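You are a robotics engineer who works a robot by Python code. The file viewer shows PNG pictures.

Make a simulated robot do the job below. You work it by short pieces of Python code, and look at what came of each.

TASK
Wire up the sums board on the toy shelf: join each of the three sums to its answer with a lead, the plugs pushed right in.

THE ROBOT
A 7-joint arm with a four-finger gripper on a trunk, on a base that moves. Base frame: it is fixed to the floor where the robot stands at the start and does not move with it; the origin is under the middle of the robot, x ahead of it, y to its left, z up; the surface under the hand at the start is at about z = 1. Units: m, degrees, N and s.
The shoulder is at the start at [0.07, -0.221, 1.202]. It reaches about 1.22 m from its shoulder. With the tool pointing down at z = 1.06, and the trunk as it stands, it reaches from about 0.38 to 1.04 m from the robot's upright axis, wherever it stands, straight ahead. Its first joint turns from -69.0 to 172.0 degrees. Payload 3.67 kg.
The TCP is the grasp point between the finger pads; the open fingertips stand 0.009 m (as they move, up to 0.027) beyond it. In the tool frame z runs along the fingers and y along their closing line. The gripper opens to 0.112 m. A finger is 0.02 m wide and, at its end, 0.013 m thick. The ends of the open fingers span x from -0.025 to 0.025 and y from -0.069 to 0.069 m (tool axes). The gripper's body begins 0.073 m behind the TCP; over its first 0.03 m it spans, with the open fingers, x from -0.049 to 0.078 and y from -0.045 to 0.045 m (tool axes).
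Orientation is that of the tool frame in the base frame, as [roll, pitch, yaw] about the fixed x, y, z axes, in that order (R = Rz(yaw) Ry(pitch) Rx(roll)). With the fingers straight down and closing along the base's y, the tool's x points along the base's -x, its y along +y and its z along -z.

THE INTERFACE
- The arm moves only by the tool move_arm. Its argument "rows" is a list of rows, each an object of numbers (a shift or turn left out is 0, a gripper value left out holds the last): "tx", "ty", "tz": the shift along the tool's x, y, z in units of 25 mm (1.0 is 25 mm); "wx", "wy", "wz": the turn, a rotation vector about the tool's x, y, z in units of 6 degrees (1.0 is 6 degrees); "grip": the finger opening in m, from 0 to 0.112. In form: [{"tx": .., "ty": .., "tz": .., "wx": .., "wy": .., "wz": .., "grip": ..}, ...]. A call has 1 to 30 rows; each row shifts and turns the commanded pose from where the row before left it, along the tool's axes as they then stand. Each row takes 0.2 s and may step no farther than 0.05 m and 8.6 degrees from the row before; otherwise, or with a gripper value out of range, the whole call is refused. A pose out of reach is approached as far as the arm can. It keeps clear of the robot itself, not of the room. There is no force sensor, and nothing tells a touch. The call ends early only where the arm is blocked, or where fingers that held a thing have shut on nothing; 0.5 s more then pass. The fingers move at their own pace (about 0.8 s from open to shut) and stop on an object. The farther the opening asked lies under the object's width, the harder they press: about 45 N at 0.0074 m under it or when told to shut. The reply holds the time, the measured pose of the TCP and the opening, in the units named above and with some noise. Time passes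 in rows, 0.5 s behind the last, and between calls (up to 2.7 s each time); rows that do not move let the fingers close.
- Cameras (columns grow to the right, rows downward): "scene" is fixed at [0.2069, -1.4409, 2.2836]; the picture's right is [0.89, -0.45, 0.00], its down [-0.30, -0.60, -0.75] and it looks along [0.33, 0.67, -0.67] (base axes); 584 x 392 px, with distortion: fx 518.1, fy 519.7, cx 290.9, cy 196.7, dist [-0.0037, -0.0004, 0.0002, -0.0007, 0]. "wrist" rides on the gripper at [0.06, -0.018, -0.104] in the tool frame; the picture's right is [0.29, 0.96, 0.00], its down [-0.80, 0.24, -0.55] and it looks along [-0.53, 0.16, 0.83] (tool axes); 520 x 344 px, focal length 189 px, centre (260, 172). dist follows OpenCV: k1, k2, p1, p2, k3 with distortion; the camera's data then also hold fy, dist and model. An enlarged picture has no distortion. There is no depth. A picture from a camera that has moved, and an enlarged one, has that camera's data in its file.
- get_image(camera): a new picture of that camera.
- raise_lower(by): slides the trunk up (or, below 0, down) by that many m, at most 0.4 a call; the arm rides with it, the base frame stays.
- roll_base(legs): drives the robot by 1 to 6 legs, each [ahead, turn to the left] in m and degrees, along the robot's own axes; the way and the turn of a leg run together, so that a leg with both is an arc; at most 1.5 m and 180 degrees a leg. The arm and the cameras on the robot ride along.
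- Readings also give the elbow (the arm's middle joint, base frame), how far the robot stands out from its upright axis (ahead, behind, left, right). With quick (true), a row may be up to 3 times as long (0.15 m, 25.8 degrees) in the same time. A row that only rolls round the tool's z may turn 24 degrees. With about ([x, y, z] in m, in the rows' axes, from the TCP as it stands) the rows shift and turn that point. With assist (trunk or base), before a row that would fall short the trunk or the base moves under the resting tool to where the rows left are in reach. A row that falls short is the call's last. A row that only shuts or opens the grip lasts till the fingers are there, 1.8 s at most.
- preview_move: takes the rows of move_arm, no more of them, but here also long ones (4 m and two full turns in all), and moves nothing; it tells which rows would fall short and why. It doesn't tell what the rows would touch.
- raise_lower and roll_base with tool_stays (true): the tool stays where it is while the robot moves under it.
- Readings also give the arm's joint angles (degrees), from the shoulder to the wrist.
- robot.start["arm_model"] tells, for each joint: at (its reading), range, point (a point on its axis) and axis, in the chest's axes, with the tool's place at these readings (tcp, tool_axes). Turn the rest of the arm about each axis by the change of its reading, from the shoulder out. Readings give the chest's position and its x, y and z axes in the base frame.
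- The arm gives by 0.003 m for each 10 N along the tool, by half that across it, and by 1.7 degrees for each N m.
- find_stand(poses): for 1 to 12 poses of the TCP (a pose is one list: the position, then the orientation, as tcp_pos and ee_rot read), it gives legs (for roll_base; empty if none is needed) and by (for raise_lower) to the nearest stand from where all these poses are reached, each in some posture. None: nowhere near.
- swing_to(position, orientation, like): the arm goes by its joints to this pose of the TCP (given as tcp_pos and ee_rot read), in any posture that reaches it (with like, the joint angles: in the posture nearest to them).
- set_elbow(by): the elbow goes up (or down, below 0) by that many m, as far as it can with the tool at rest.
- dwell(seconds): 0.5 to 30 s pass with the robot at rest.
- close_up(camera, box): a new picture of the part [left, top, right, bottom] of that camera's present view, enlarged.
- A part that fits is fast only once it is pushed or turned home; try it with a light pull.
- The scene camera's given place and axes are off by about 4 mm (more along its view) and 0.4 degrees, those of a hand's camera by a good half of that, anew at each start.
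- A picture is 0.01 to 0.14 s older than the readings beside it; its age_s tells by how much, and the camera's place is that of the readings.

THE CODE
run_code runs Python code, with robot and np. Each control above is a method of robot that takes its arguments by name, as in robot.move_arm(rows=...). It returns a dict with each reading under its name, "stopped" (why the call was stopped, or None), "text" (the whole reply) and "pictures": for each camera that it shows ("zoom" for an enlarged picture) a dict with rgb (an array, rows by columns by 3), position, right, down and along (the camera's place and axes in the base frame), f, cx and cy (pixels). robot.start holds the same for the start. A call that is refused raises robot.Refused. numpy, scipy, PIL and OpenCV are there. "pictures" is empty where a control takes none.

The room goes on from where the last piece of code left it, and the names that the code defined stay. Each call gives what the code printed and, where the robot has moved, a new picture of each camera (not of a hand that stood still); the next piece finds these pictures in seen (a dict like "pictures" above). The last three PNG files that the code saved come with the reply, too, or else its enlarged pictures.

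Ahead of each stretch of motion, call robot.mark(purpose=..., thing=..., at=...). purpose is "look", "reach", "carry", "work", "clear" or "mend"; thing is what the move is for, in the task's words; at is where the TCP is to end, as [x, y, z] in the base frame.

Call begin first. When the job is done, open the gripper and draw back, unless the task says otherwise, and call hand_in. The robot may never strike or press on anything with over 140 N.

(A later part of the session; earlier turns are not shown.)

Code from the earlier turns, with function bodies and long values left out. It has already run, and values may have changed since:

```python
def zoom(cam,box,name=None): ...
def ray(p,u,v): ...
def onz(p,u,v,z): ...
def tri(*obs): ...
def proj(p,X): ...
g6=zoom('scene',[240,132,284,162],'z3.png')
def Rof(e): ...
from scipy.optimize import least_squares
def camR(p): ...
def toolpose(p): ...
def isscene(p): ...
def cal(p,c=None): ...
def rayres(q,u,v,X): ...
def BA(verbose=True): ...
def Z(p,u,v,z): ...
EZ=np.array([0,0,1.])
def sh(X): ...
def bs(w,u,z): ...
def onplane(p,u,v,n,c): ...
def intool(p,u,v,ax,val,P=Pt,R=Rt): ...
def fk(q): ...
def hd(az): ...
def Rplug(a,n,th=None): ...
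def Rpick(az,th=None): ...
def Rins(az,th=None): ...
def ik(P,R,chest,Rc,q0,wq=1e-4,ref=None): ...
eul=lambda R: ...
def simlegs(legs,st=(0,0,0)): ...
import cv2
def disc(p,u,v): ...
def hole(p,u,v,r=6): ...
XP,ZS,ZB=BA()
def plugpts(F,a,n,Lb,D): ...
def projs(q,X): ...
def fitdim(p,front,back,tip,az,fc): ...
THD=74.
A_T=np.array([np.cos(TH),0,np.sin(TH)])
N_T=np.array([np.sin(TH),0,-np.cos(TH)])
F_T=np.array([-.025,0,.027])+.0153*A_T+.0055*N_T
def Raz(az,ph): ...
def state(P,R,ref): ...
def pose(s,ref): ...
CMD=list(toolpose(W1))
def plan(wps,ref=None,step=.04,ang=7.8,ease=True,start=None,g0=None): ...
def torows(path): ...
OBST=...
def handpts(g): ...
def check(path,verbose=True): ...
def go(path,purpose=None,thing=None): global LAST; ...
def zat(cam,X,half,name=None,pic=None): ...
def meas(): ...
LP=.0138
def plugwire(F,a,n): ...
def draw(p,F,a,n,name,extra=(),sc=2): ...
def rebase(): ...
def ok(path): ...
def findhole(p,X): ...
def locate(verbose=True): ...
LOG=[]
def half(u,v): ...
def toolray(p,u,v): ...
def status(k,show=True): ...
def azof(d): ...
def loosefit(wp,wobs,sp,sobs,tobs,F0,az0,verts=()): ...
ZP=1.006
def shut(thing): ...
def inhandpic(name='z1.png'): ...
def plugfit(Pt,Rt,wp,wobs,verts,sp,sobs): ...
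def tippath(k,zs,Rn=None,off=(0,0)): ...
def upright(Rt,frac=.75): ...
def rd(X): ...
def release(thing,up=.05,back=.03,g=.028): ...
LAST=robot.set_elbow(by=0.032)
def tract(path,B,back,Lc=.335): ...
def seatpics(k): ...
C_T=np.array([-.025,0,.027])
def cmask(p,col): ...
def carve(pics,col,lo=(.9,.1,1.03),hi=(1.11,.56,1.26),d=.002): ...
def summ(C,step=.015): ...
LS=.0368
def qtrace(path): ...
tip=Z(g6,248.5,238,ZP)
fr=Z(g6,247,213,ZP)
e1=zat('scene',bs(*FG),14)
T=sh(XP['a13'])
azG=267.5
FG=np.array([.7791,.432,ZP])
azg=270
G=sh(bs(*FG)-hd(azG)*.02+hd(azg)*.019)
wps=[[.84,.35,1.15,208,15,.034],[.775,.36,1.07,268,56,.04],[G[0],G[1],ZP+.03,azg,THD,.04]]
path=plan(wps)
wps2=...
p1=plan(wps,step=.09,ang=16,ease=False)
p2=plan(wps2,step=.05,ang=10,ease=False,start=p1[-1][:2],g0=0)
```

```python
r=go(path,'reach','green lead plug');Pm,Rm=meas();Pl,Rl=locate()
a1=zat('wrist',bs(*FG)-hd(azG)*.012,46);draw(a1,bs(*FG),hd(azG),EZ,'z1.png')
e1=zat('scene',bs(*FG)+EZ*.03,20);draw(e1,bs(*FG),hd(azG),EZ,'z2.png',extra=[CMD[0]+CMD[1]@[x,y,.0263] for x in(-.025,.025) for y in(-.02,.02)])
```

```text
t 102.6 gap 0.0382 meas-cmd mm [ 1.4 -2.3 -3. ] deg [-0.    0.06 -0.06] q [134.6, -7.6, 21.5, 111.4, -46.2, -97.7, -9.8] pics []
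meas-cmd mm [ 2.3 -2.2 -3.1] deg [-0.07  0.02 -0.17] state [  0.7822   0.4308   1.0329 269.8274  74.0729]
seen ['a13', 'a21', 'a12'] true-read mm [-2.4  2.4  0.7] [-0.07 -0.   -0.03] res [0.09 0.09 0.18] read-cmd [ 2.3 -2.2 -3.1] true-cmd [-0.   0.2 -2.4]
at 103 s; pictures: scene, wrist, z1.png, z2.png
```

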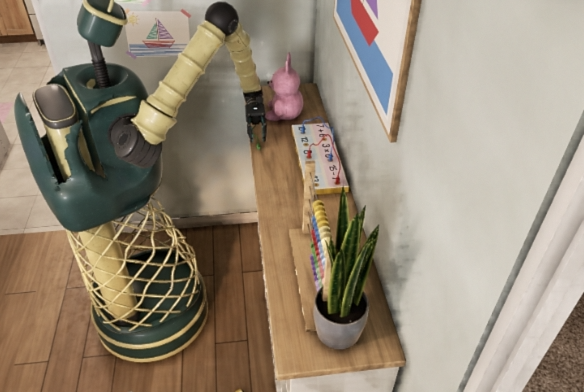

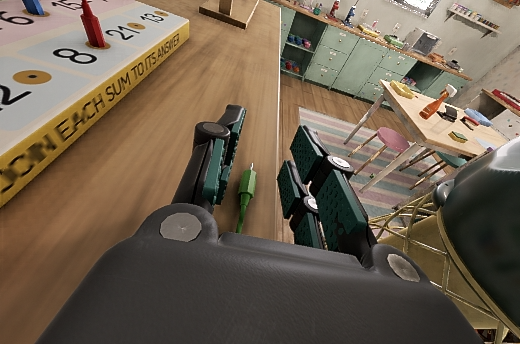

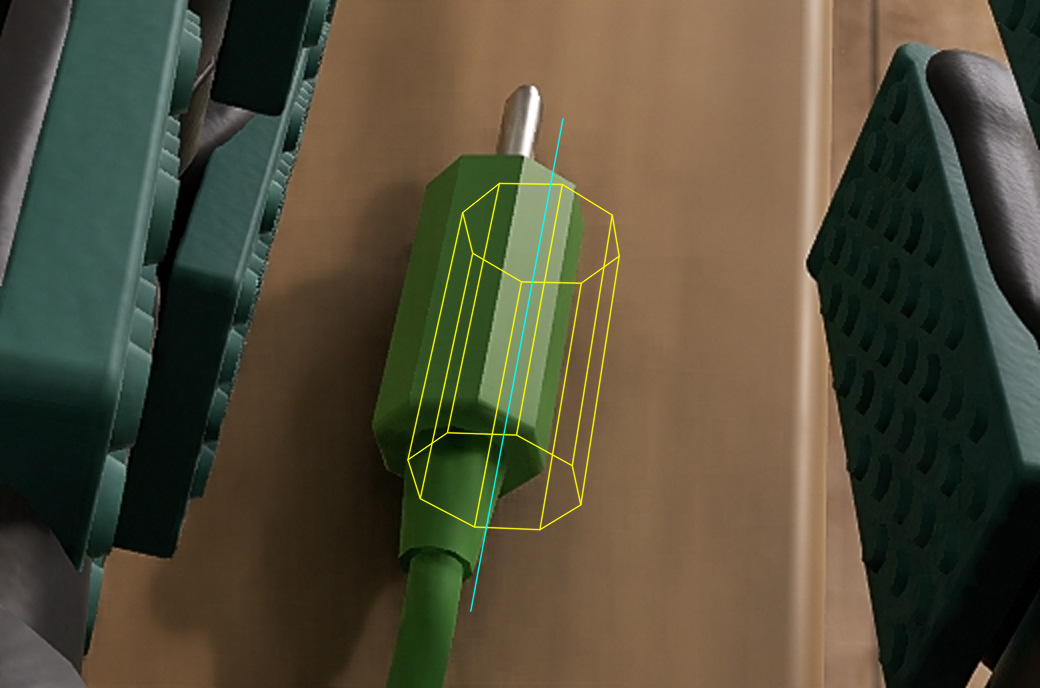

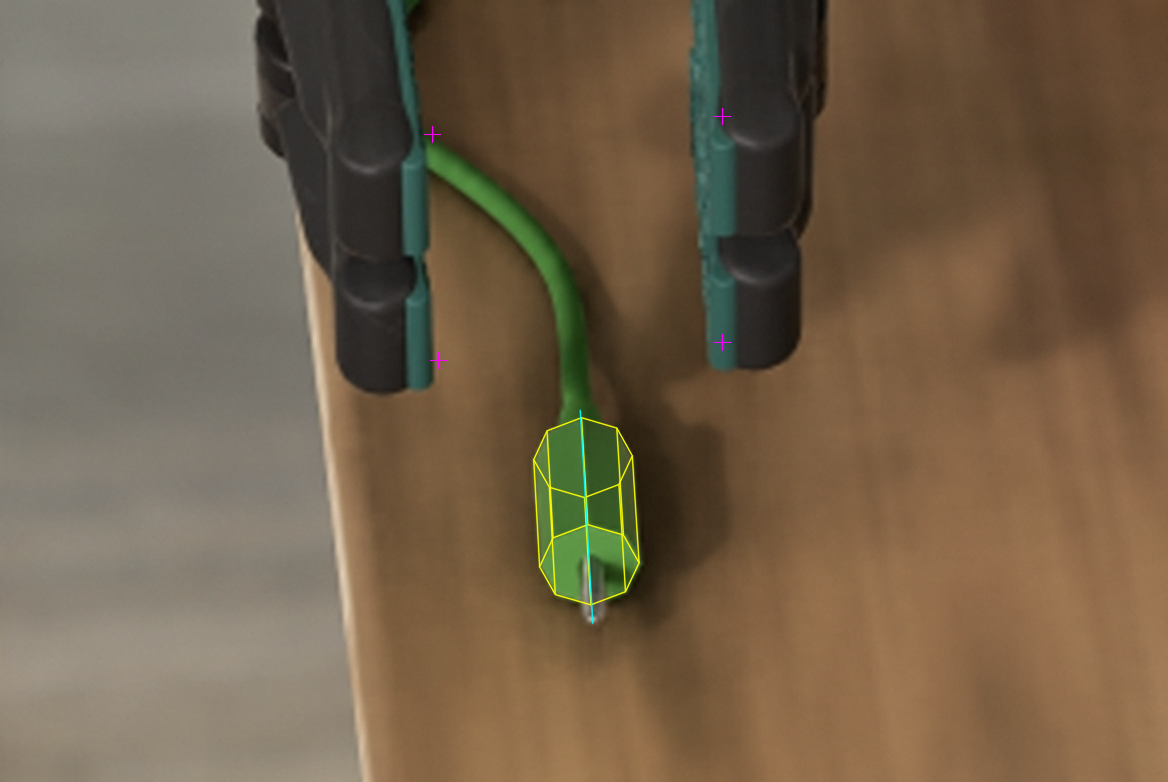

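```python
Pt,Rt,F,a,n=loosefit(a1,[((528,90),LP),((436,567),-LS)],e1,[((594,620),LP),((591,565),0)],
   [((426,157),[.025,.019,.0264]),((434,386),[-.025,.019,.0264]),((711,142),[.025,-.019,.0264]),((708,367),[-.025,-.019,.0264])],bs(*FG),azG,verts=[(427,185),(461,155),(523,156),(574,187)])
print(sh(Pt-Pl)*1000)
if np.linalg.norm(Pt-Pl)<.0025:
    CMD[0],CMD[1]=Pt,Rt;azg=269
    G=sh(F-a*.02+hd(azg)*.0188)
    path=plan([[G[0],G[1],G[2],azg,THD,.028]],step=.015);path+=[(path[-1][0],path[-1][1],0.)]
    if ok(path):
        go(path,'reach','green lead plug');Pm,Rm=meas();Pt,Rt=locate()
        Fh,ah,nh=F_T+A_T*.0012+np.array([0,.0004,0]),A_T,N_T
        pw0=inhandpic()
        ps0=zat('scene',Pt+Rt@F_T+EZ*.01,16);draw(ps0,Pt+Rt@Fh,Rt@A_T,Rt@N_T,'z2.png',extra=[Pt+Rt@[x,y,.027] for x in(-.025,.025) for y in(-.007,.007)])
```

```text
true-read [-3.3  1.1  0. ] true-cmd [-1.  -1.1 -3.1] F [0.7793 0.4314 1.0065] az 267.8 pitch,roll [-0.9 -0.7] rel sd [0.1 0.4 0.4] res [1.  1.6 0.5 0.3 0.9 0.9 1.1 0.4 1.  0.9 0.4 0.2]
[-0.9195 -1.3198 -0.7066]
5 rows; clear {'shelf': (0.004, 3), 'board': (0.104, 3), 'bear': (0.018, 4), 'foot1': (0.007, 2), 'foot2': (0.042, 3)} 
 q end [132.  -8.  21. 110. -46. -96.  -8.] min [132.  -8.  21. 110. -46. -97.  -9.] max [134.  -8.  21. 111. -46. -96.  -8.] err 0.0
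every row is in reach
t 104.3 gap 0.0143 meas-cmd mm [ 1.7 -1.  -0.5] deg [-0.1   0.06  0.44] q [131.8, -8.0, 21.0, 110.5, -46.2, -96.6, -8.3] pics []
meas-cmd mm [ 1.3 -1.2  0.5] deg [-0.18  0.14  0.37] state [  0.7812   0.4313   1.0074 269.3672  74.1837]
seen ['a12'] true-read mm [ 0.7  1.2 -0.7] [0.   0.01 0.02] res [0.03] read-cmd [ 1.3 -1.2  0.5] true-cmd [ 2.  -0.  -0.2]
at 104 s; pictures: scene, wrist, z1.png, z2.png
```

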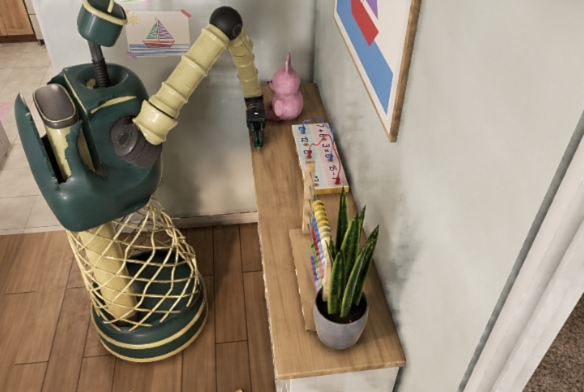

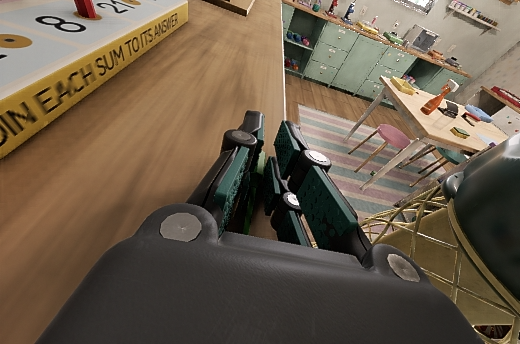

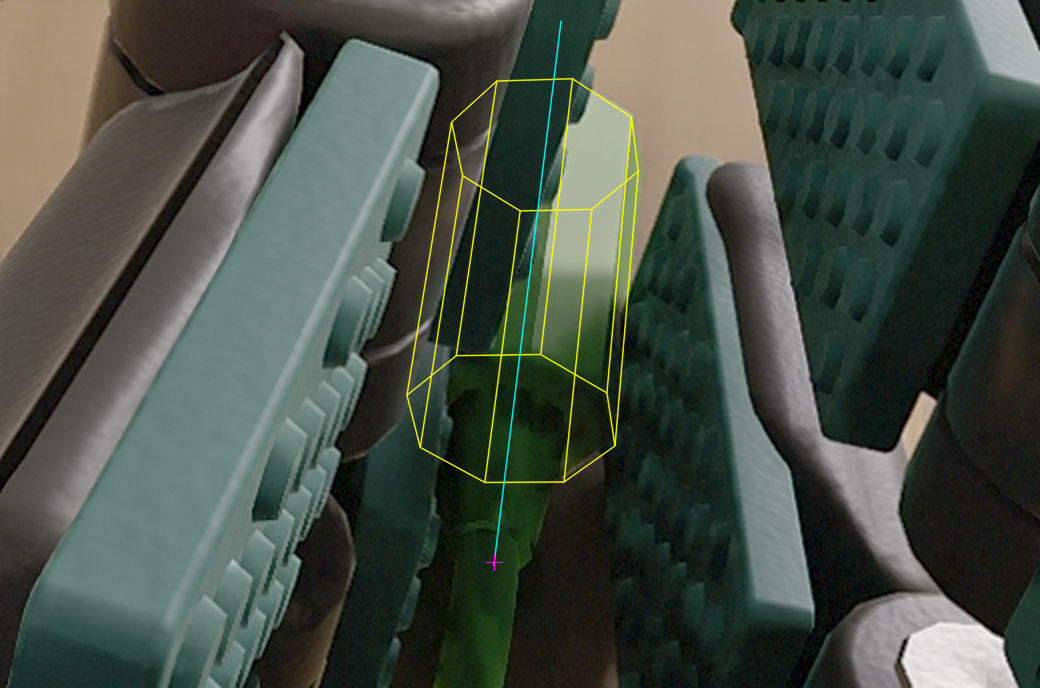

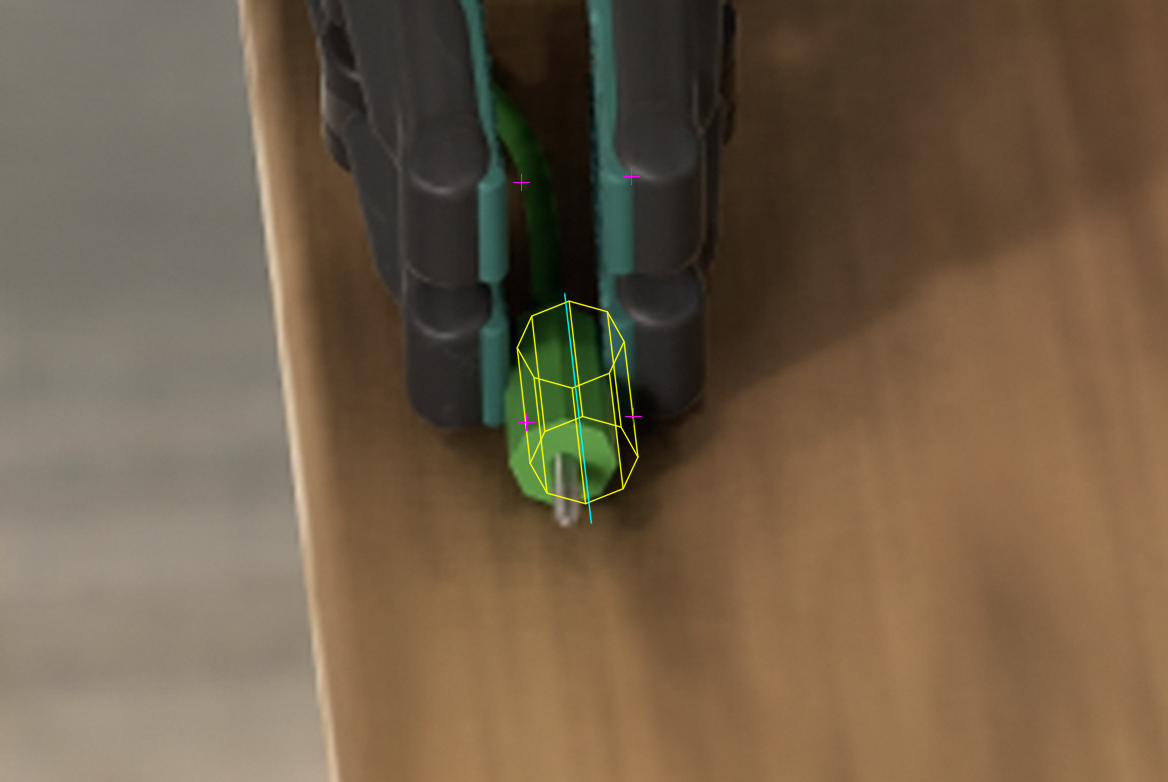

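```python
T=sh(XP['a13']);TIP=Fh+ah*LP
path=plan([[.777,.42,1.04,270,73],[.775,.25,1.055,268,62],[.785,.105,1.065,260,42],[.885,.11,1.075,235,6],[T[0],T[1],T[2]+LP+.009,213,-16]],ref=Fh,step=.033)
if ok(path):
    r=go(path,'carry','green lead plug to answer 13');print(sh(r['elbow']))
    Pt,Rt,pw,ps=status('a13');pw=inhandpic()
    e2=zoom('scene',[235,110,365,210],'z3.png')
```

```text
24 rows; clear {'shelf': (0.015, 0), 'board': (0.025, 23), 'abacus': (0.074, 19), 'bear': (0.02, 0), 'ps157': (0.06, 23), 'red1': (0.105, 23), 'red2': (0.09, 23), 'red3': (0.08, 23), 'red4': (0.071, 23), 'red5': (0.074, 23), 'red6': (0.067, 23), 'foot1': (0.011, 0), 'foot2': (0.052, 0)} 
 q end [168.  26. -28. 120. -11. -26. -35.] min [133.  -8. -30. 111. -68. -97. -44.] max [170.  26.  22. 134. -11. -26.  -9.] err 0.0
every row is in reach
t 109.5 gap 0.0143 meas-cmd mm [3.1 0.7 2.8] deg [-0.32 -0.21  0.22] q [167.6, 24.4, -28.9, 119.2, -7.9, -26.0, -38.1] pics []
[0.5713 0.0772 1.6515]
seen [] true-read mm [0. 0. 0.] [0. 0. 0.] res [] read-cmd [ 2.9 -0.2  1.9] true-cmd [ 2.9 -0.2  1.9]
tip - socket mm [ 3.  -0.2 10.9] axis [ 0.003 -0.003 -1.   ] cmd tip [-0. -0.  9.]
at 110 s; pictures: scene, wrist, z2.png, z1.png, z3.png
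```

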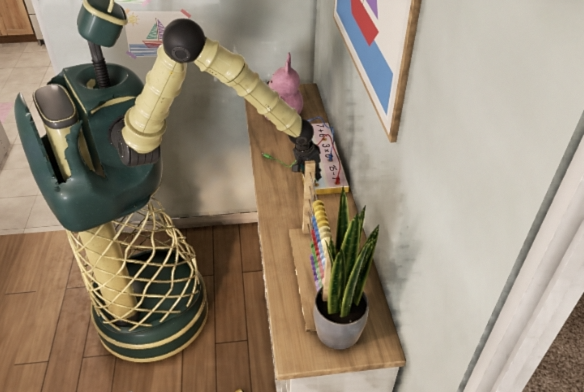

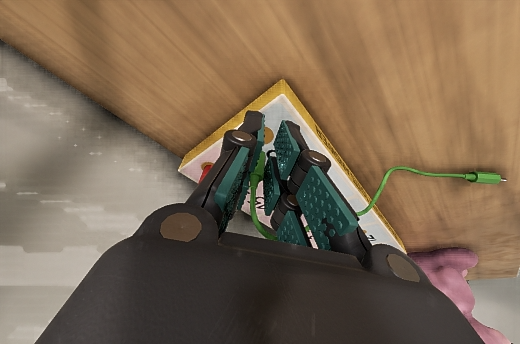

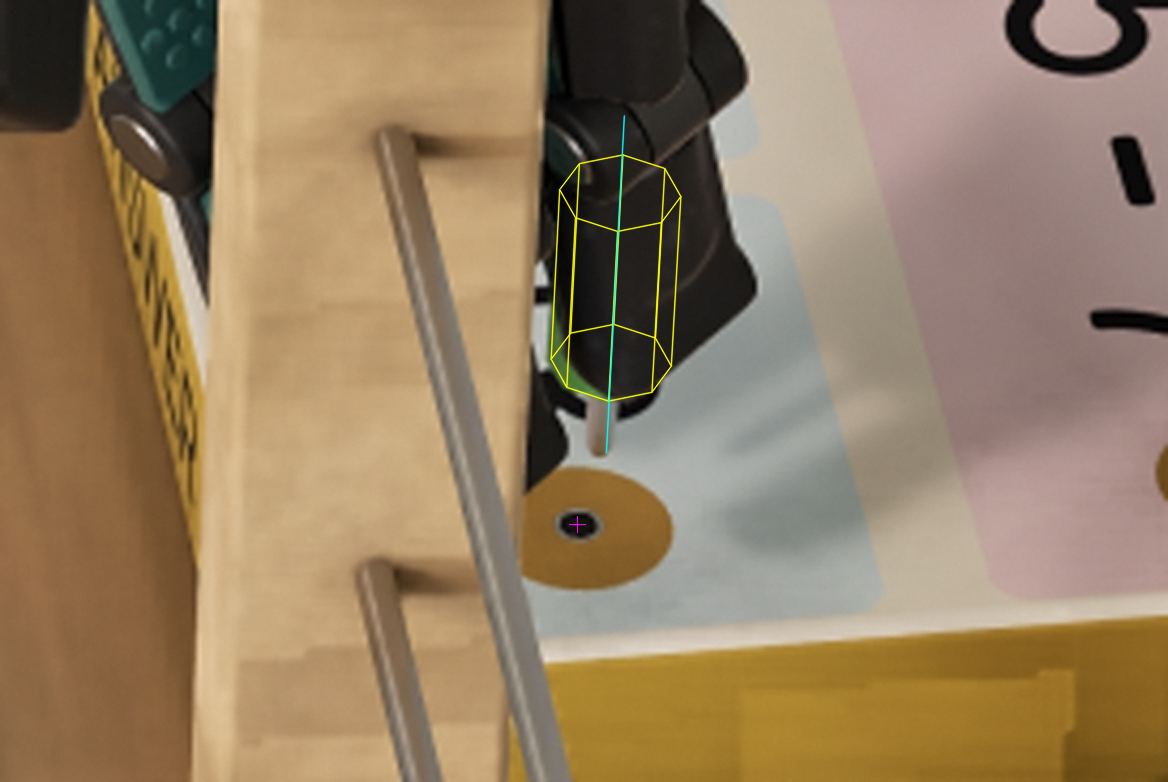

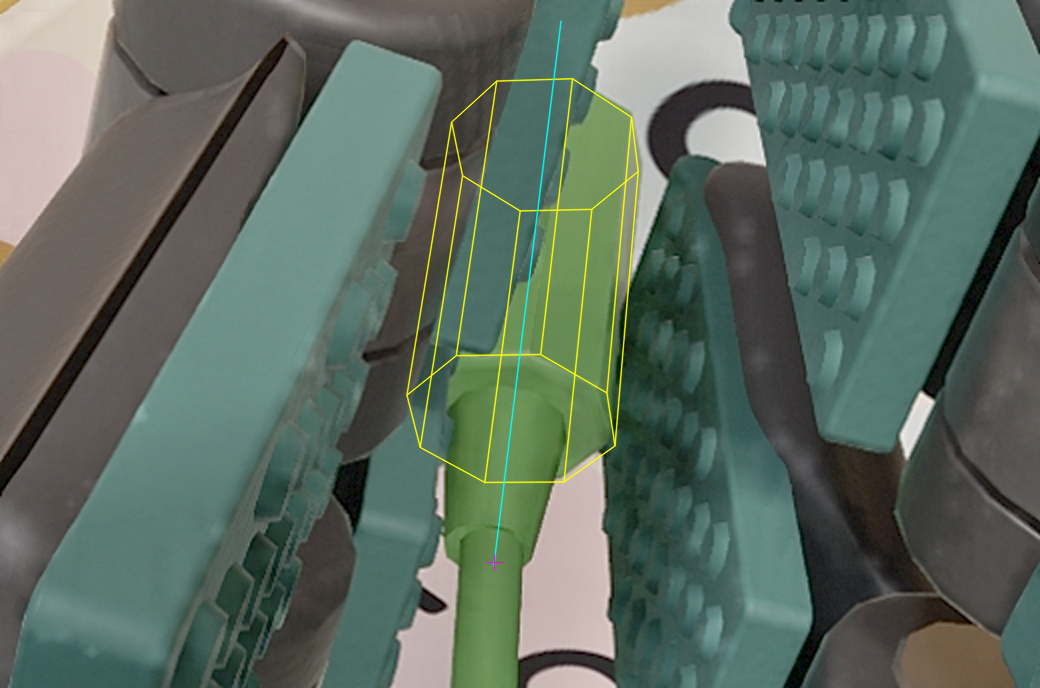

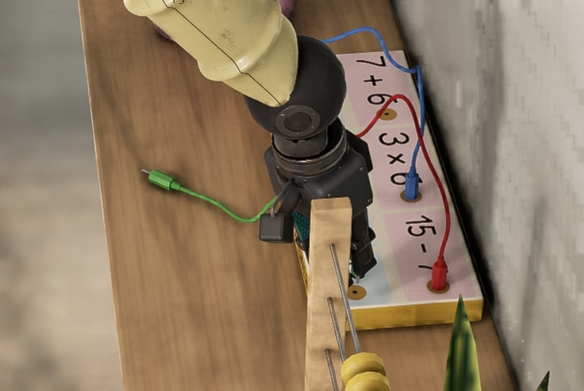

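```python
def rimfit(p,X,rad=None,off=0):
    q=cal(p);X=X-off;sc=10;n=19*sc
    Y,Xg=np.mgrid[-n:n+1,-n:n+1]/sc
    uv=projs(q,X+np.c_[Xg.ravel(),Y.ravel(),0*Y.ravel()]/1000).reshape(2*n+1,2*n+1,2).astype(np.float32)
    o=cv2.remap(p['rgb'].astype(np.float32),uv[...,0],uv[...,1],cv2.INTER_LINEAR)
    s=o.sum(2)+10;sat=(o[...,0]-o[...,2])/s;org=sat>.3
    lev=np.median(o[org],0);bg=(o[...,2]>lev[2]+.45*(lev[0]-lev[2]))&(o[...,0]>.8*lev[0]);og=(sat>.12)&~bg&(o[...,0]>.7*lev[0])
    e=og&(cv2.dilate(bg.astype(np.uint8),np.ones((3,3)))>0)&(cv2.dilate(org.astype(np.uint8),np.ones((9,9)))>0)
    E=np.c_[Xg[e],Y[e]]
    f=lambda x: np.hypot(*(E-x[:2]).T)-(x[2] if rad is None else rad)
    s=least_squares(f,[0,0,10.8],loss='cauchy',f_scale=.2);k=np.abs(s.fun)<.3;an=np.degrees(np.arctan2(*(E[k]-s.x[:2]).T[::-1]))
    print('rim',s.x.round(2),k.sum(),len(E),'arc deg',len(set((an//5).astype(int)))*5)
    return X+np.r_[s.x[:2],0]/1000,s.x[2]
k,p,h=LOG[1][2][2];print(k);c,RAD=rimfit(p,XP[k]);print((c-onz(cal(p),*h,XP[k][2]))*1000)
def rimlocate(k,ps,tipuv):
    pz=zat('wrist',XP[k],43);Pm,Rm=toolpose(pz);c,_=rimfit(pz,XP[k],RAD);o=cal(pz)['position'];d=(c-o)/np.linalg.norm(c-o)
    os_,ds=ray(cal(ps),*half(*tipuv))
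    def f(x):
        e=XP[k]-o-x;e2=Pm+x+Rm@TIP-os_
        return np.r_[x/.002,(e-d*(e@d))/.0002,(e2-ds*(e2@ds))/.0006]
    s=least_squares(f,np.zeros(3),x_scale=.001);print('true-read',sh(s.x)*1000,'true-cmd',sh(Pm+s.x-CMD[0])*1000,s.fun.round(1))
    return Pm+s.x,Rm
Pt,Rt=rimlocate('a13',ps,(599,455))
Fh,ah,nh=plugfit(Pt,Rt,pw,[((489,552),-LS),((507,420),-.0262)],[(631,113),(640,170)],ps,[((599,455),LP)]);TIP=Fh+ah*LP
Pt,Rt=rimlocate('a13',ps,(599,455))
print((sh(Pt+Rt@TIP-XP['a13'])*1000).round(1),sh(Rt@ah),'corner margin mm',(Fh-[.025,0,.027])@ah*1000)
```

```text
a12
rim [-0.09 -2.   10.92] 882 1022 arc deg 360
[-0.277   0.0255  0.    ]
rim [-0.02 -0.44 10.8 ] 382 420 arc deg 160
true-read [-0.0397  0.5047 -0.2692] true-cmd [2.4869 0.4126 1.7501] [ 0.1  0.2 -0.1  0.3  0.1  0.2  0.8  0.2  0.7]
plug in hand: d(a,n,y) mm [ 1.9 -0.2  0.5] pitch,yaw,roll [-0.2 -0.8  0.1] res [0.2 0.3 0.6 0.8 0.9]
rim [-0.03 -0.43 10.8 ] 381 414 arc deg 160
true-read [-0.1125  0.4308 -0.1033] true-cmd [2.4141 0.3387 1.916 ] [ 0.   0.2 -0.1  0.2  0.1  0.2  0.6  0.1  0.5]
[ 2.6  0.7 10.3] [-0.0008  0.0104 -0.9999] corner margin mm 3.5640403694758573
at 110 s; pictures: 539_zoom.png, 541_zoom.png
```

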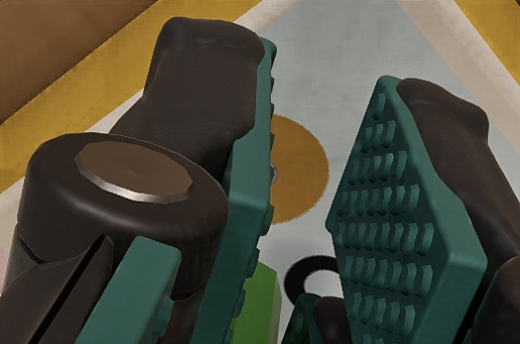

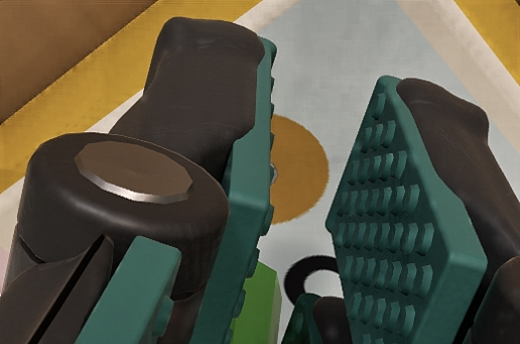

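```python
CMD[0],CMD[1]=Pt,Rt
r=go(tippath('a13',[.006,.003,0,-.004],upright(Rt)),'work','green lead plug into answer 13')
Pm,Rm=meas()
ps=zat('scene',XP['a13']+EZ*.02,16,'z3.png');draw(ps,CMD[0]+CMD[1]@Fh,CMD[1]@ah,CMD[1]@nh,'z2.png')
pz=zat('wrist',XP['a13'],43);c,_=rimfit(pz,XP['a13'],RAD);draw(pz,Pm+Rm@Fh,Rm@ah,Rm@nh,'z1.png',extra=[c])
```

```text
t 110.8 gap 0.0143 meas-cmd mm [ 0.8 -1.2 -0.7] deg [ 0.56 -0.05  0.17] q [166.8, 25.3, -29.0, 119.9, -8.2, -24.0, -38.4] pics []
meas-cmd mm [ 0.3  0.4 -0.2] deg [ 0.52 -0.1   0.1 ] state [  0.9723   0.1526   1.0413 213.2984 -16.2304]
rim [ 0.33  0.66 10.8 ] 306 450 arc deg 130
at 111 s; pictures: scene, wrist, z3.png, z2.png, z1.png
```

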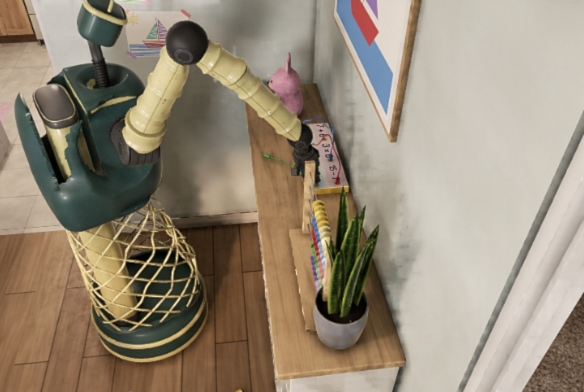

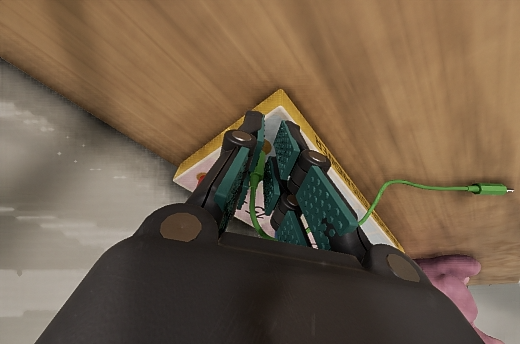

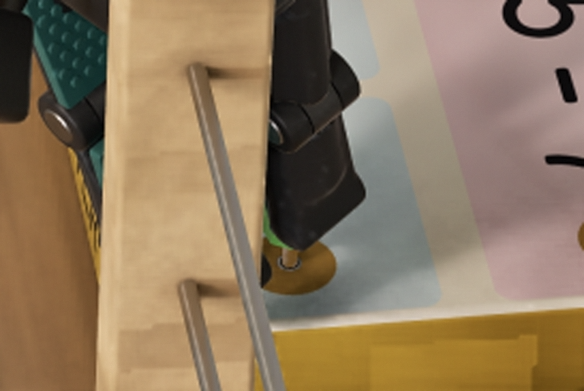

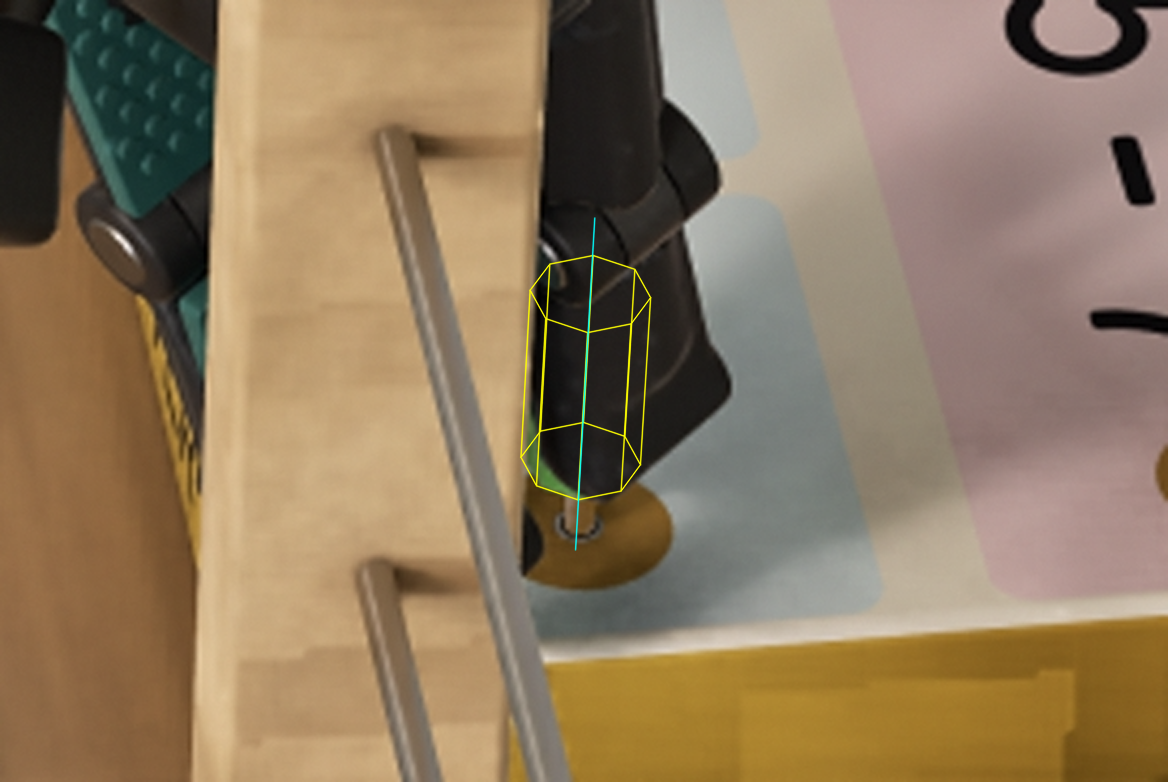

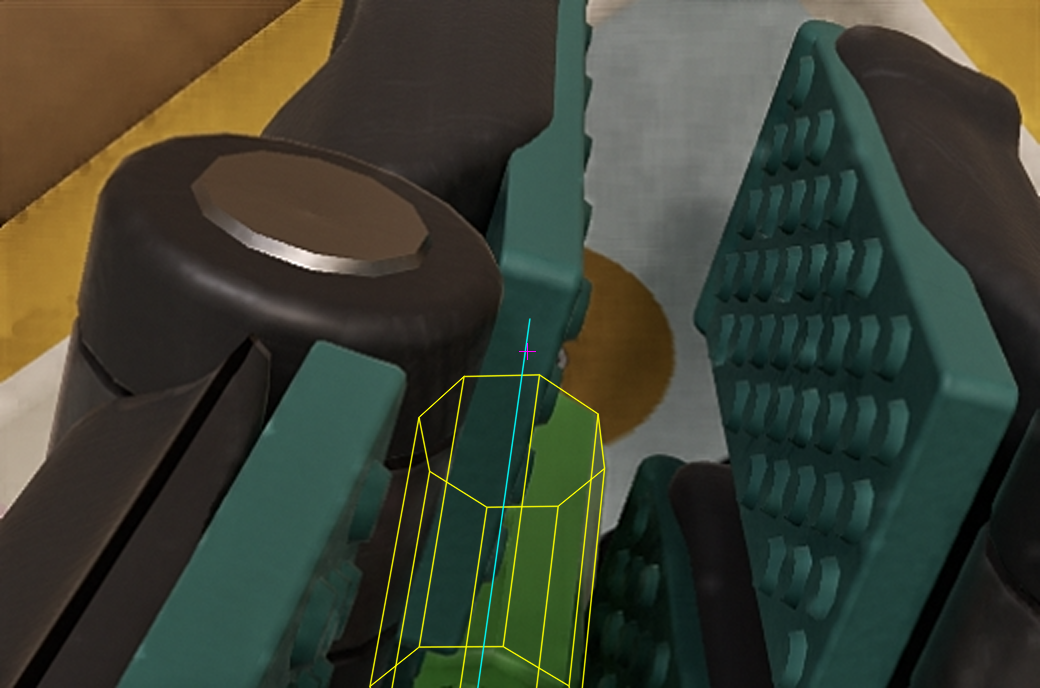

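```python
def depth(k):
    pz=zat('wrist',XP[k],43);Pm,Rm=toolpose(pz);c,_=rimfit(pz,XP[k],RAD);o=cal(pz)['position'];d=(c-o)/np.linalg.norm(c-o)
    x=np.linalg.lstsq(np.c_[Rm@ah,-d],o-(Pm+Rm@Fh),rcond=None)[0];print('shoulder above board mm',round(x[0]*1000,1))
    q=dict(pz);q['rgb']=(255*(pz['rgb']/255.)**.6).astype(np.uint8);draw(q,Pm+Rm@Fh,Rm@ah,Rm@nh,'z1.png',extra=[c]+[Pm+Rm@(Fh+.0109*(np.cos(t)*nh+np.sin(t)*np.cross(ah,nh))) for t in np.arange(12)*np.pi/6]);return x[0]
r=go(tippath('a13',[-.008,-.012,-.016,-.0195,-.0215]),'work','green lead plug into answer 13');meas()
depth('a13');ps=zat('scene',XP['a13']+EZ*.02,16,'z3.png')
```

```text
t 112.1 gap 0.0143 meas-cmd mm [ 0.1 -0.6  6.6] deg [ 0.68 -0.92  0.06] q [166.1, 26.0, -29.0, 120.4, -8.5, -21.8, -38.5] pics []
meas-cmd mm [ 0.6 -0.8  6.6] deg [ 0.55 -0.92  0.  ] state [  0.9731   0.1514   1.0309 213.1978 -16.928 ]
rim [ 0.79 -0.99 10.8 ] 189 452 arc deg 80
shoulder above board mm -0.4
at 112 s; pictures: scene, wrist, z1.png, z3.png
```

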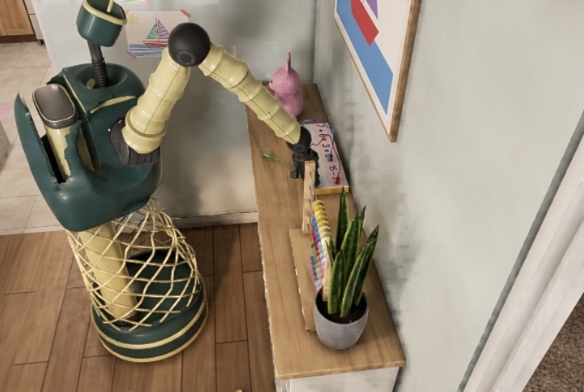

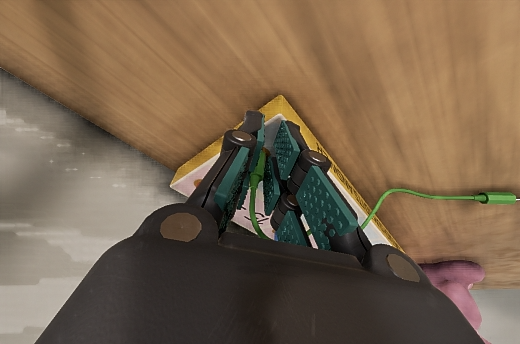

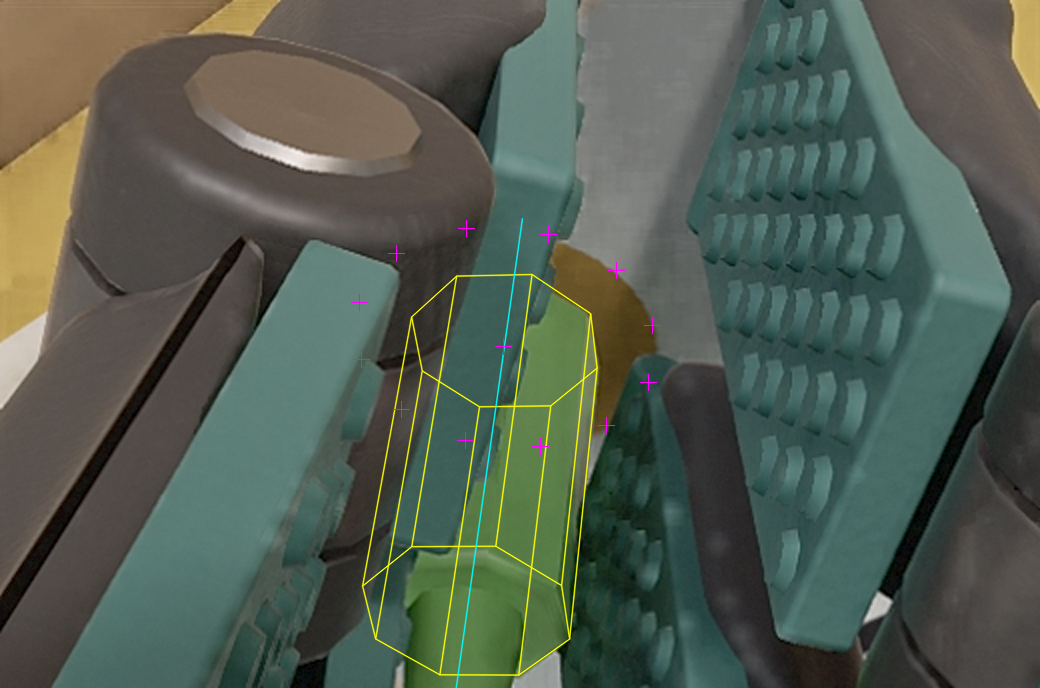

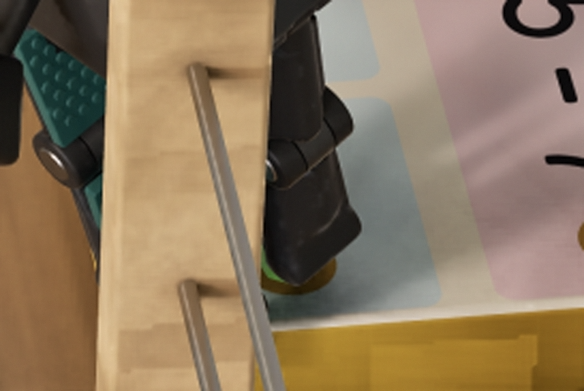

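```python
r=go(tippath('a13',[-.018,-.0145,-.0125]),'work','green lead plug in answer 13, light pull');meas()
if depth('a13')<.0005:
    s=state(*CMD,F_T);h=sh(hd(s[3]))
    path=[(CMD[0],CMD[1],.027)]+plan([[s[0]+h[0]*.008,s[1]+h[1]*.008,s[2]+.035,s[3],-13],[s[0]+h[0]*.025,s[1]+h[1]*.025,s[2]+.095,s[3]-10,4]],g0=.027,step=.03)
    if ok(path):
        go(path,'clear','green lead plug in answer 13');Pt,Rt=locate()
e3=zat('scene',XP['a13']+EZ*.02,16);draw(e3,XP['a13'],-EZ,hd(213),'z1.png')
e1=zoom('scene',[252,142,302,176],'z2.png')
e2=zoom('scene',[235,110,365,210],'z3.png')
```

```text
t 112.9 gap 0.0143 meas-cmd mm [ 0.5 -0.5 -2. ] deg [ 0.32 -0.2  -0.01] q [165.9, 25.6, -28.9, 120.2, -8.4, -22.8, -38.3] pics []
meas-cmd mm [ 0.1  0.2 -1.5] deg [ 0.46 -0.2   0.06] state [  0.9722   0.1524   1.0315 213.2641 -16.2704]
rim [ 0.84  0.48 10.8 ] 196 457 arc deg 80
shoulder above board mm -0.4
8 rows; clear {'shelf': (0.037, 0), 'board': (0.005, 0), 'abacus': (0.1, 2), 'wall': (0.114, 7), 'frame': (0.098, 7), 'ps157': (0.054, 0), 'red1': (0.097, 1), 'red2': (0.087, 7), 'red3': (0.077, 7), 'red4': (0.071, 0), 'red5': (0.071, 0), 'red6': (0.064, 1)} 
 q end [163.  12. -30. 110.  -5. -53. -28.] min [163.  12. -30. 110.  -8. -53. -38.] max [168.  25. -29. 120.  -5. -23. -28.] err 0.0
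every row is in reach
t 115.1 gap 0.0268 meas-cmd mm [ 1.7 -0.2 -1. ] deg [ 0.05  0.13 -0.09] q [163.0, 12.6, -30.4, 109.6, -4.8, -53.1, -28.2] pics []
seen [] true-read mm [0. 0. 0.] [0. 0. 0.] res [] read-cmd [ 0.9 -1.3  0.2] true-cmd [ 0.9 -1.3  0.2]
at 115 s; pictures: scene, wrist, z1.png, z2.png, z3.png
```

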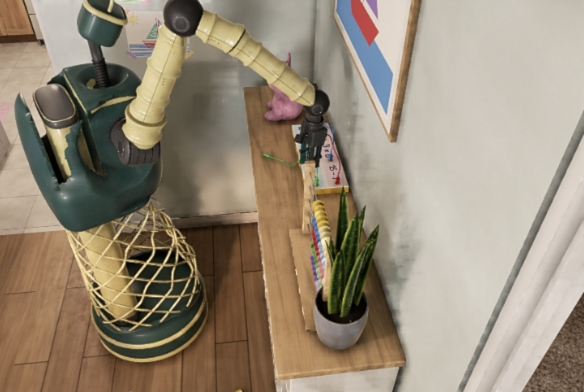

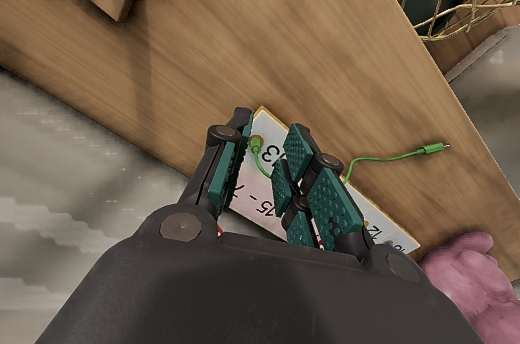

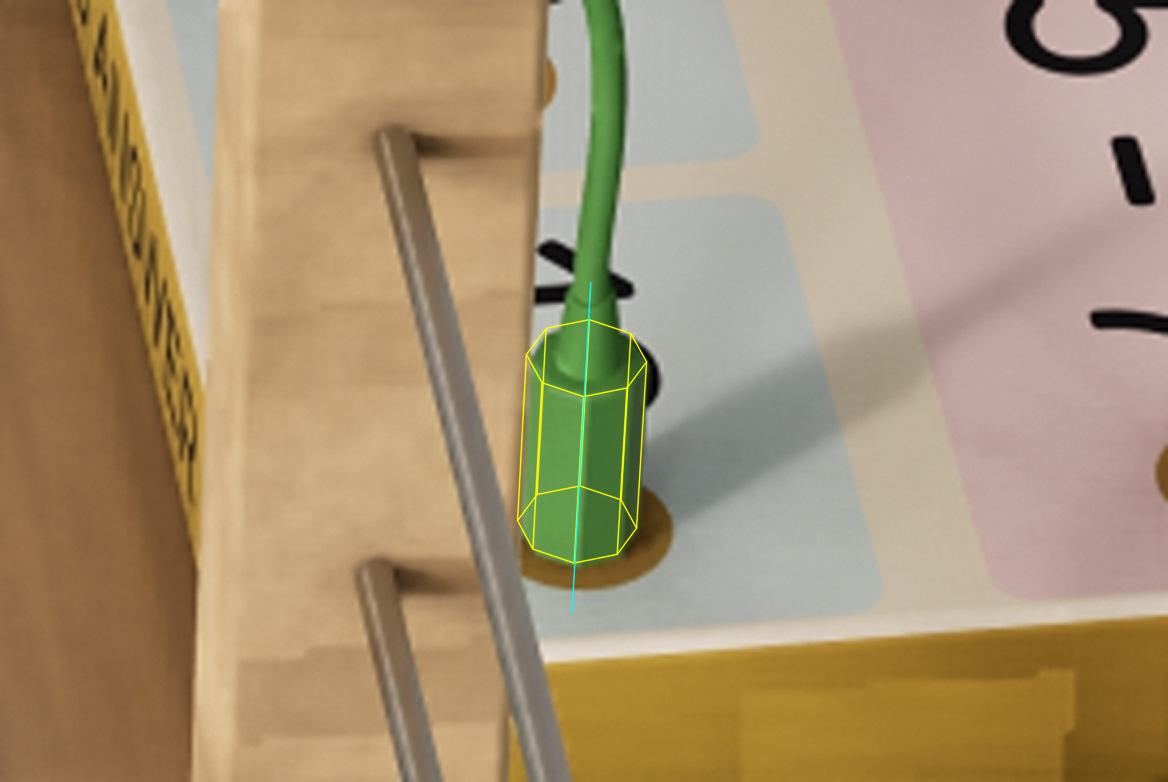

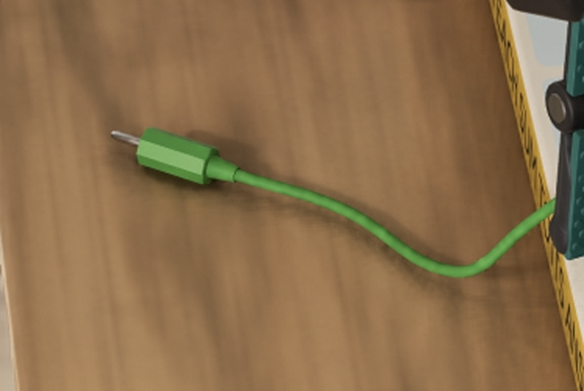

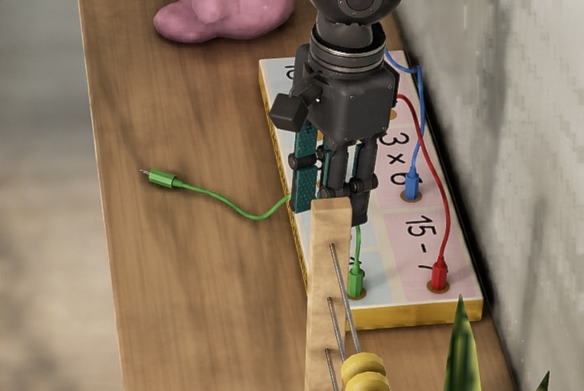

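```python
tip=Z(e1,112,133,ZP);sr=Z(e1,236,175,ZP);azG=azof(tip-sr);FG=sh(tip-hd(azG)*LP);print(FG,azG,np.linalg.norm(tip-sr))
wz=zoom('wrist',[240,100,460,230],'z1.png')
GC=carve([(e2,0),(wz,0)],'green',lo=(.77,.12,1.0),hi=(1.03,.38,1.16))
for w in np.arange(.78,1.02,.015):
    k=(GC[:,0]>=w)&(GC[:,0]<w+.015)
    if k.any(): print('w %.3f u %.3f-%.3f z %.3f-%.3f'%(w,GC[k,1].min(),GC[k,1].max(),GC[k,2].min(),GC[k,2].max()))
OBST['pa13']=([.965,.145,1],[.979,.16,1.067])
for az,th in[(160,69),(150,69),(145,70),(145,72),(125,74),(120,74)]:
    G=sh(bs(*FG)-hd(azG)*.018)
    print(az,th);check([pose([G[0],G[1],1.0005,az,th],C_T)+(.03,)])
```

```text
[0.7995 0.3872 1.006 ] 144.80945900777286 0.05008911441641734
w 0.795 u 0.346-0.378 z 1.000-1.038
w 0.810 u 0.330-0.378 z 1.000-1.046
w 0.825 u 0.332-0.378 z 1.000-1.038
w 0.840 u 0.334-0.366 z 1.000-1.026
w 0.855 u 0.324-0.358 z 1.000-1.020
w 0.870 u 0.302-0.342 z 1.000-1.022
w 0.885 u 0.278-0.322 z 1.000-1.032
w 0.900 u 0.264-0.314 z 1.000-1.058
w 0.915 u 0.266-0.312 z 1.004-1.064
w 0.930 u 0.282-0.302 z 1.030-1.050
w 0.960 u 0.134-0.176 z 1.016-1.108
w 0.975 u 0.140-0.184 z 1.012-1.096
160 69
1 rows; clear {'shelf': (0.003, 0), 'board': (-0.004, 0), 'wall': (0.045, 0), 'pa8': (-0.02, 0), 'ps157': (0.103, 0), 'pa18': (0.105, 0), 'red0': (-0.036, 0), 'red1': (-0.028, 0), 'red2': (-0.032, 0), 'red3': (-0.01, 0), 'red4': (0.012, 0), 'red5': (0.042, 0), 'red6': (0.077, 0), 'blu0': (-0.017, 0), 'blu1': (-0.007, 0), 'blu2': (0.004, 0), 'blu3': (0.028, 0), 'blu4': (0.056, 0), 'blu5': (0.084, 0), 'blu6': (0.087, 0), 'blu7': (0.093, 0), 'pa13': (0.112, 0)} 
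 q end [133.  17. -10. 103.  22. -93.  15.] min [133.  17. -10. 103.  22. -93.  15.] max [133.  17. -10. 103.  22. -93.  15.] err 0.0
150 69
1 rows; clear {'shelf': (0.003, 0), 'board': (-0.004, 0), 'wall': (0.062, 0), 'pa8': (-0.01, 0), 'ps157': (0.074, 0), 'red0': (-0.023, 0), 'red1': (-0.026, 0), 'red2': (-0.045, 0), 'red3': (-0.028, 0), 'red4': (-0.008, 0), 'red5': (0.019, 0), 'red6': (0.051, 0), 'blu0': (0.007, 0), 'blu1': (0.017, 0), 'blu2': (0.041, 0), 'blu3': (0.067, 0), 'blu4': (0.093, 0), 'blu5': (0.105, 0), 'blu6': (0.11, 0), 'blu7': (0.112, 0), 'pa13': (0.075, 0)} 
 q end [136.  20. -11. 106.  27. -89.  19.] min [136.  20. -11. 106.  27. -89.  19.] max [136.  20. -11. 106.  27. -89.  19.] err 0.0
145 70
1 rows; clear {'shelf': (0.003, 0), 'board': (-0.002, 0), 'wall': (0.071, 0), 'pa8': (-0.005, 0), 'ps157': (0.061, 0), 'red0': (-0.011, 0), 'red1': (-0.017, 0), 'red2': (-0.033, 0), 'red3': (-0.019, 0), 'red4': (-0.006, 0), 'red5': (0.012, 0), 'red6': (0.041, 0), 'blu0': (0.024, 0), 'blu1': (0.036, 0), 'blu2': (0.061, 0), 'blu3': (0.087, 0), 'blu4': (0.105, 0), 'blu5': (0.117, 0), 'pa13': (0.056, 0)} 
 q end [136.  22. -12. 107.  30. -87.  20.] min [136.  22. -12. 107.  30. -87.  20.] max [136.  22. -12. 107.  30. -87.  20.] err 0.0
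145 72
1 rows; clear {'shelf': (0.003, 0), 'board': (-0.008, 0), 'wall': (0.068, 0), 'pa8': (-0.004, 0), 'ps157': (0.055, 0), 'red0': (-0.011, 0), 'red1': (-0.015, 0), 'red2': (-0.033, 0), 'red3': (-0.018, 0), 'red4': (-0.007, 0), 'red5': (0.011, 0), 'red6': (0.037, 0), 'blu0': (0.023, 0), 'blu1': (0.037, 0), 'blu2': (0.062, 0), 'blu3': (0.088, 0), 'blu4': (0.104, 0), 'blu5': (0.117, 0), 'pa13': (0.052, 0)} 
 q end [136.  24. -11. 107.  30. -88.  21.] min [136.  24. -11. 107.  30. -88.  21.] max [136.  24. -11. 107.  30. -88.  21.] err 0.0
125 74
1 rows; clear {'shelf': (0.003, 0), 'board': (0.004, 0), 'pa8': (0.041, 0), 'ps157': (0.059, 0), 'red0': (0.038, 0), 'red1': (0.036, 0), 'red2': (0.042, 0), 'red3': (0.047, 0), 'red4': (0.048, 0), 'red5': (0.053, 0), 'red6': (0.06, 0), 'blu0': (0.103, 0), 'blu1': (0.116, 0), 'pa13': (-0.002, 0)} 
 q end [141.  30. -14. 114.  41. -78.  23.] min [141.  30. -14. 114.  41. -78.  23.] max [141.  30. -14. 114.  41. -78.  23.] err 0.0
120 74
1 rows; clear {'shelf': (0.003, 0), 'board': (0.006, 0), 'pa8': (0.053, 0), 'ps157': (0.073, 0), 'red0': (0.051, 0), 'red1': (0.045, 0), 'red2': (0.059, 0), 'red3': (0.065, 0), 'red4': (0.066, 0), 'red5': (0.069, 0), 'red6': (0.077, 0), 'blu0': (0.119, 0), 'pa13': (0.003, 0)} 
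 q end [142.  31. -16. 117.  44. -76.  22.] min [142.  31. -16. 117.  44. -76.  22.] max [142.  31. -16. 117.  44. -76.  22.] err 0.0
at 115 s; pictures: z1.png
```

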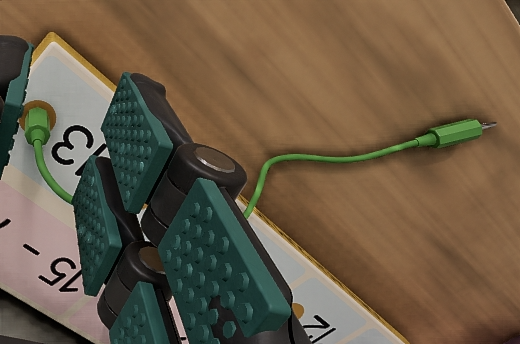

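```python
azg=130;THG=72
G=sh(bs(*FG)-hd(azG)*.020+hd(azg)*.004)
check([pose([G[0],G[1],1.0005,azg,THG],C_T)+(.03,)])
path=plan([[.86,.24,1.145,160,30,.034],[.815,.35,1.085,135,62,.04],[G[0],G[1],1.025,azg,THG,.04]],ref=C_T,step=.03)
if ok(path):
    r=go(path,'reach','green lead other plug');Pm,Rm=meas();Pl,Rl=locate()
    a1=zat('wrist',bs(*FG)-hd(azG)*.012,52);draw(a1,bs(*FG),hd(azG),EZ,'z1.png')
    e1=zat('scene',bs(*FG)+EZ*.02,22);draw(e1,bs(*FG),hd(azG),EZ,'z2.png',extra=[CMD[0]+CMD[1]@[x,y,.0263] for x in(-.025,.025) for y in(-.02,.02)])
    e2=zoom('scene',[235,110,365,210],'z3.png')
```

```text
1 rows; clear {'shelf': (0.003, 0), 'board': (0.004, 0), 'wall': (0.109, 0), 'pa8': (0.028, 0), 'ps157': (0.055, 0), 'red0': (0.024, 0), 'red1': (0.022, 0), 'red2': (0.02, 0), 'red3': (0.026, 0), 'red4': (0.031, 0), 'red5': (0.038, 0), 'red6': (0.049, 0), 'blu0': (0.082, 0), 'blu1': (0.094, 0), 'blu2': (0.119, 0), 'pa13': (0.013, 0)} 
 q end [140.  28. -13. 113.  38. -80.  23.] min [140.  28. -13. 113.  38. -80.  23.] max [140.  28. -13. 113.  38. -80.  23.] err 0.0
17 rows; clear {'shelf': (0.028, 16), 'board': (0.021, 16), 'wall': (0.105, 10), 'frame': (0.1, 0), 'pa8': (0.028, 16), 'ps157': (0.064, 16), 'red0': (0.023, 16), 'red1': (0.017, 13), 'red2': (0.014, 16), 'red3': (0.009, 14), 'red4': (0.015, 14), 'red5': (0.034, 14), 'red6': (0.049, 16), 'blu0': (0.082, 16), 'blu1': (0.091, 16), 'blu2': (0.116, 13), 'pa13': (0.03, 16)} 
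 q end [140.  18. -20. 113.  44. -88.  17.] min [140.   3. -31. 110.  -4. -88. -26.] max [163.  18. -20. 114.  44. -54.  19.] err 0.0
every row is in reach
t 119.0 gap 0.0384 meas-cmd mm [ 0.6  0.6 -1.9] deg [0.36 0.19 0.04] q [139.0, 17.6, -20.6, 113.2, 45.1, -89.0, 16.0] pics []
meas-cmd mm [-1.6 -0.3 -0.8] deg [0.41 0.26 0.18] state [  0.8015   0.3904   1.0294 130.1748  72.4783]
seen [] true-read mm [0. 0. 0.] [0. 0. 0.] res [] read-cmd [-1.6 -0.3 -0.8] true-cmd [-1.6 -0.3 -0.8]
at 119 s; pictures: scene, wrist, z1.png, z2.png, z3.png
```

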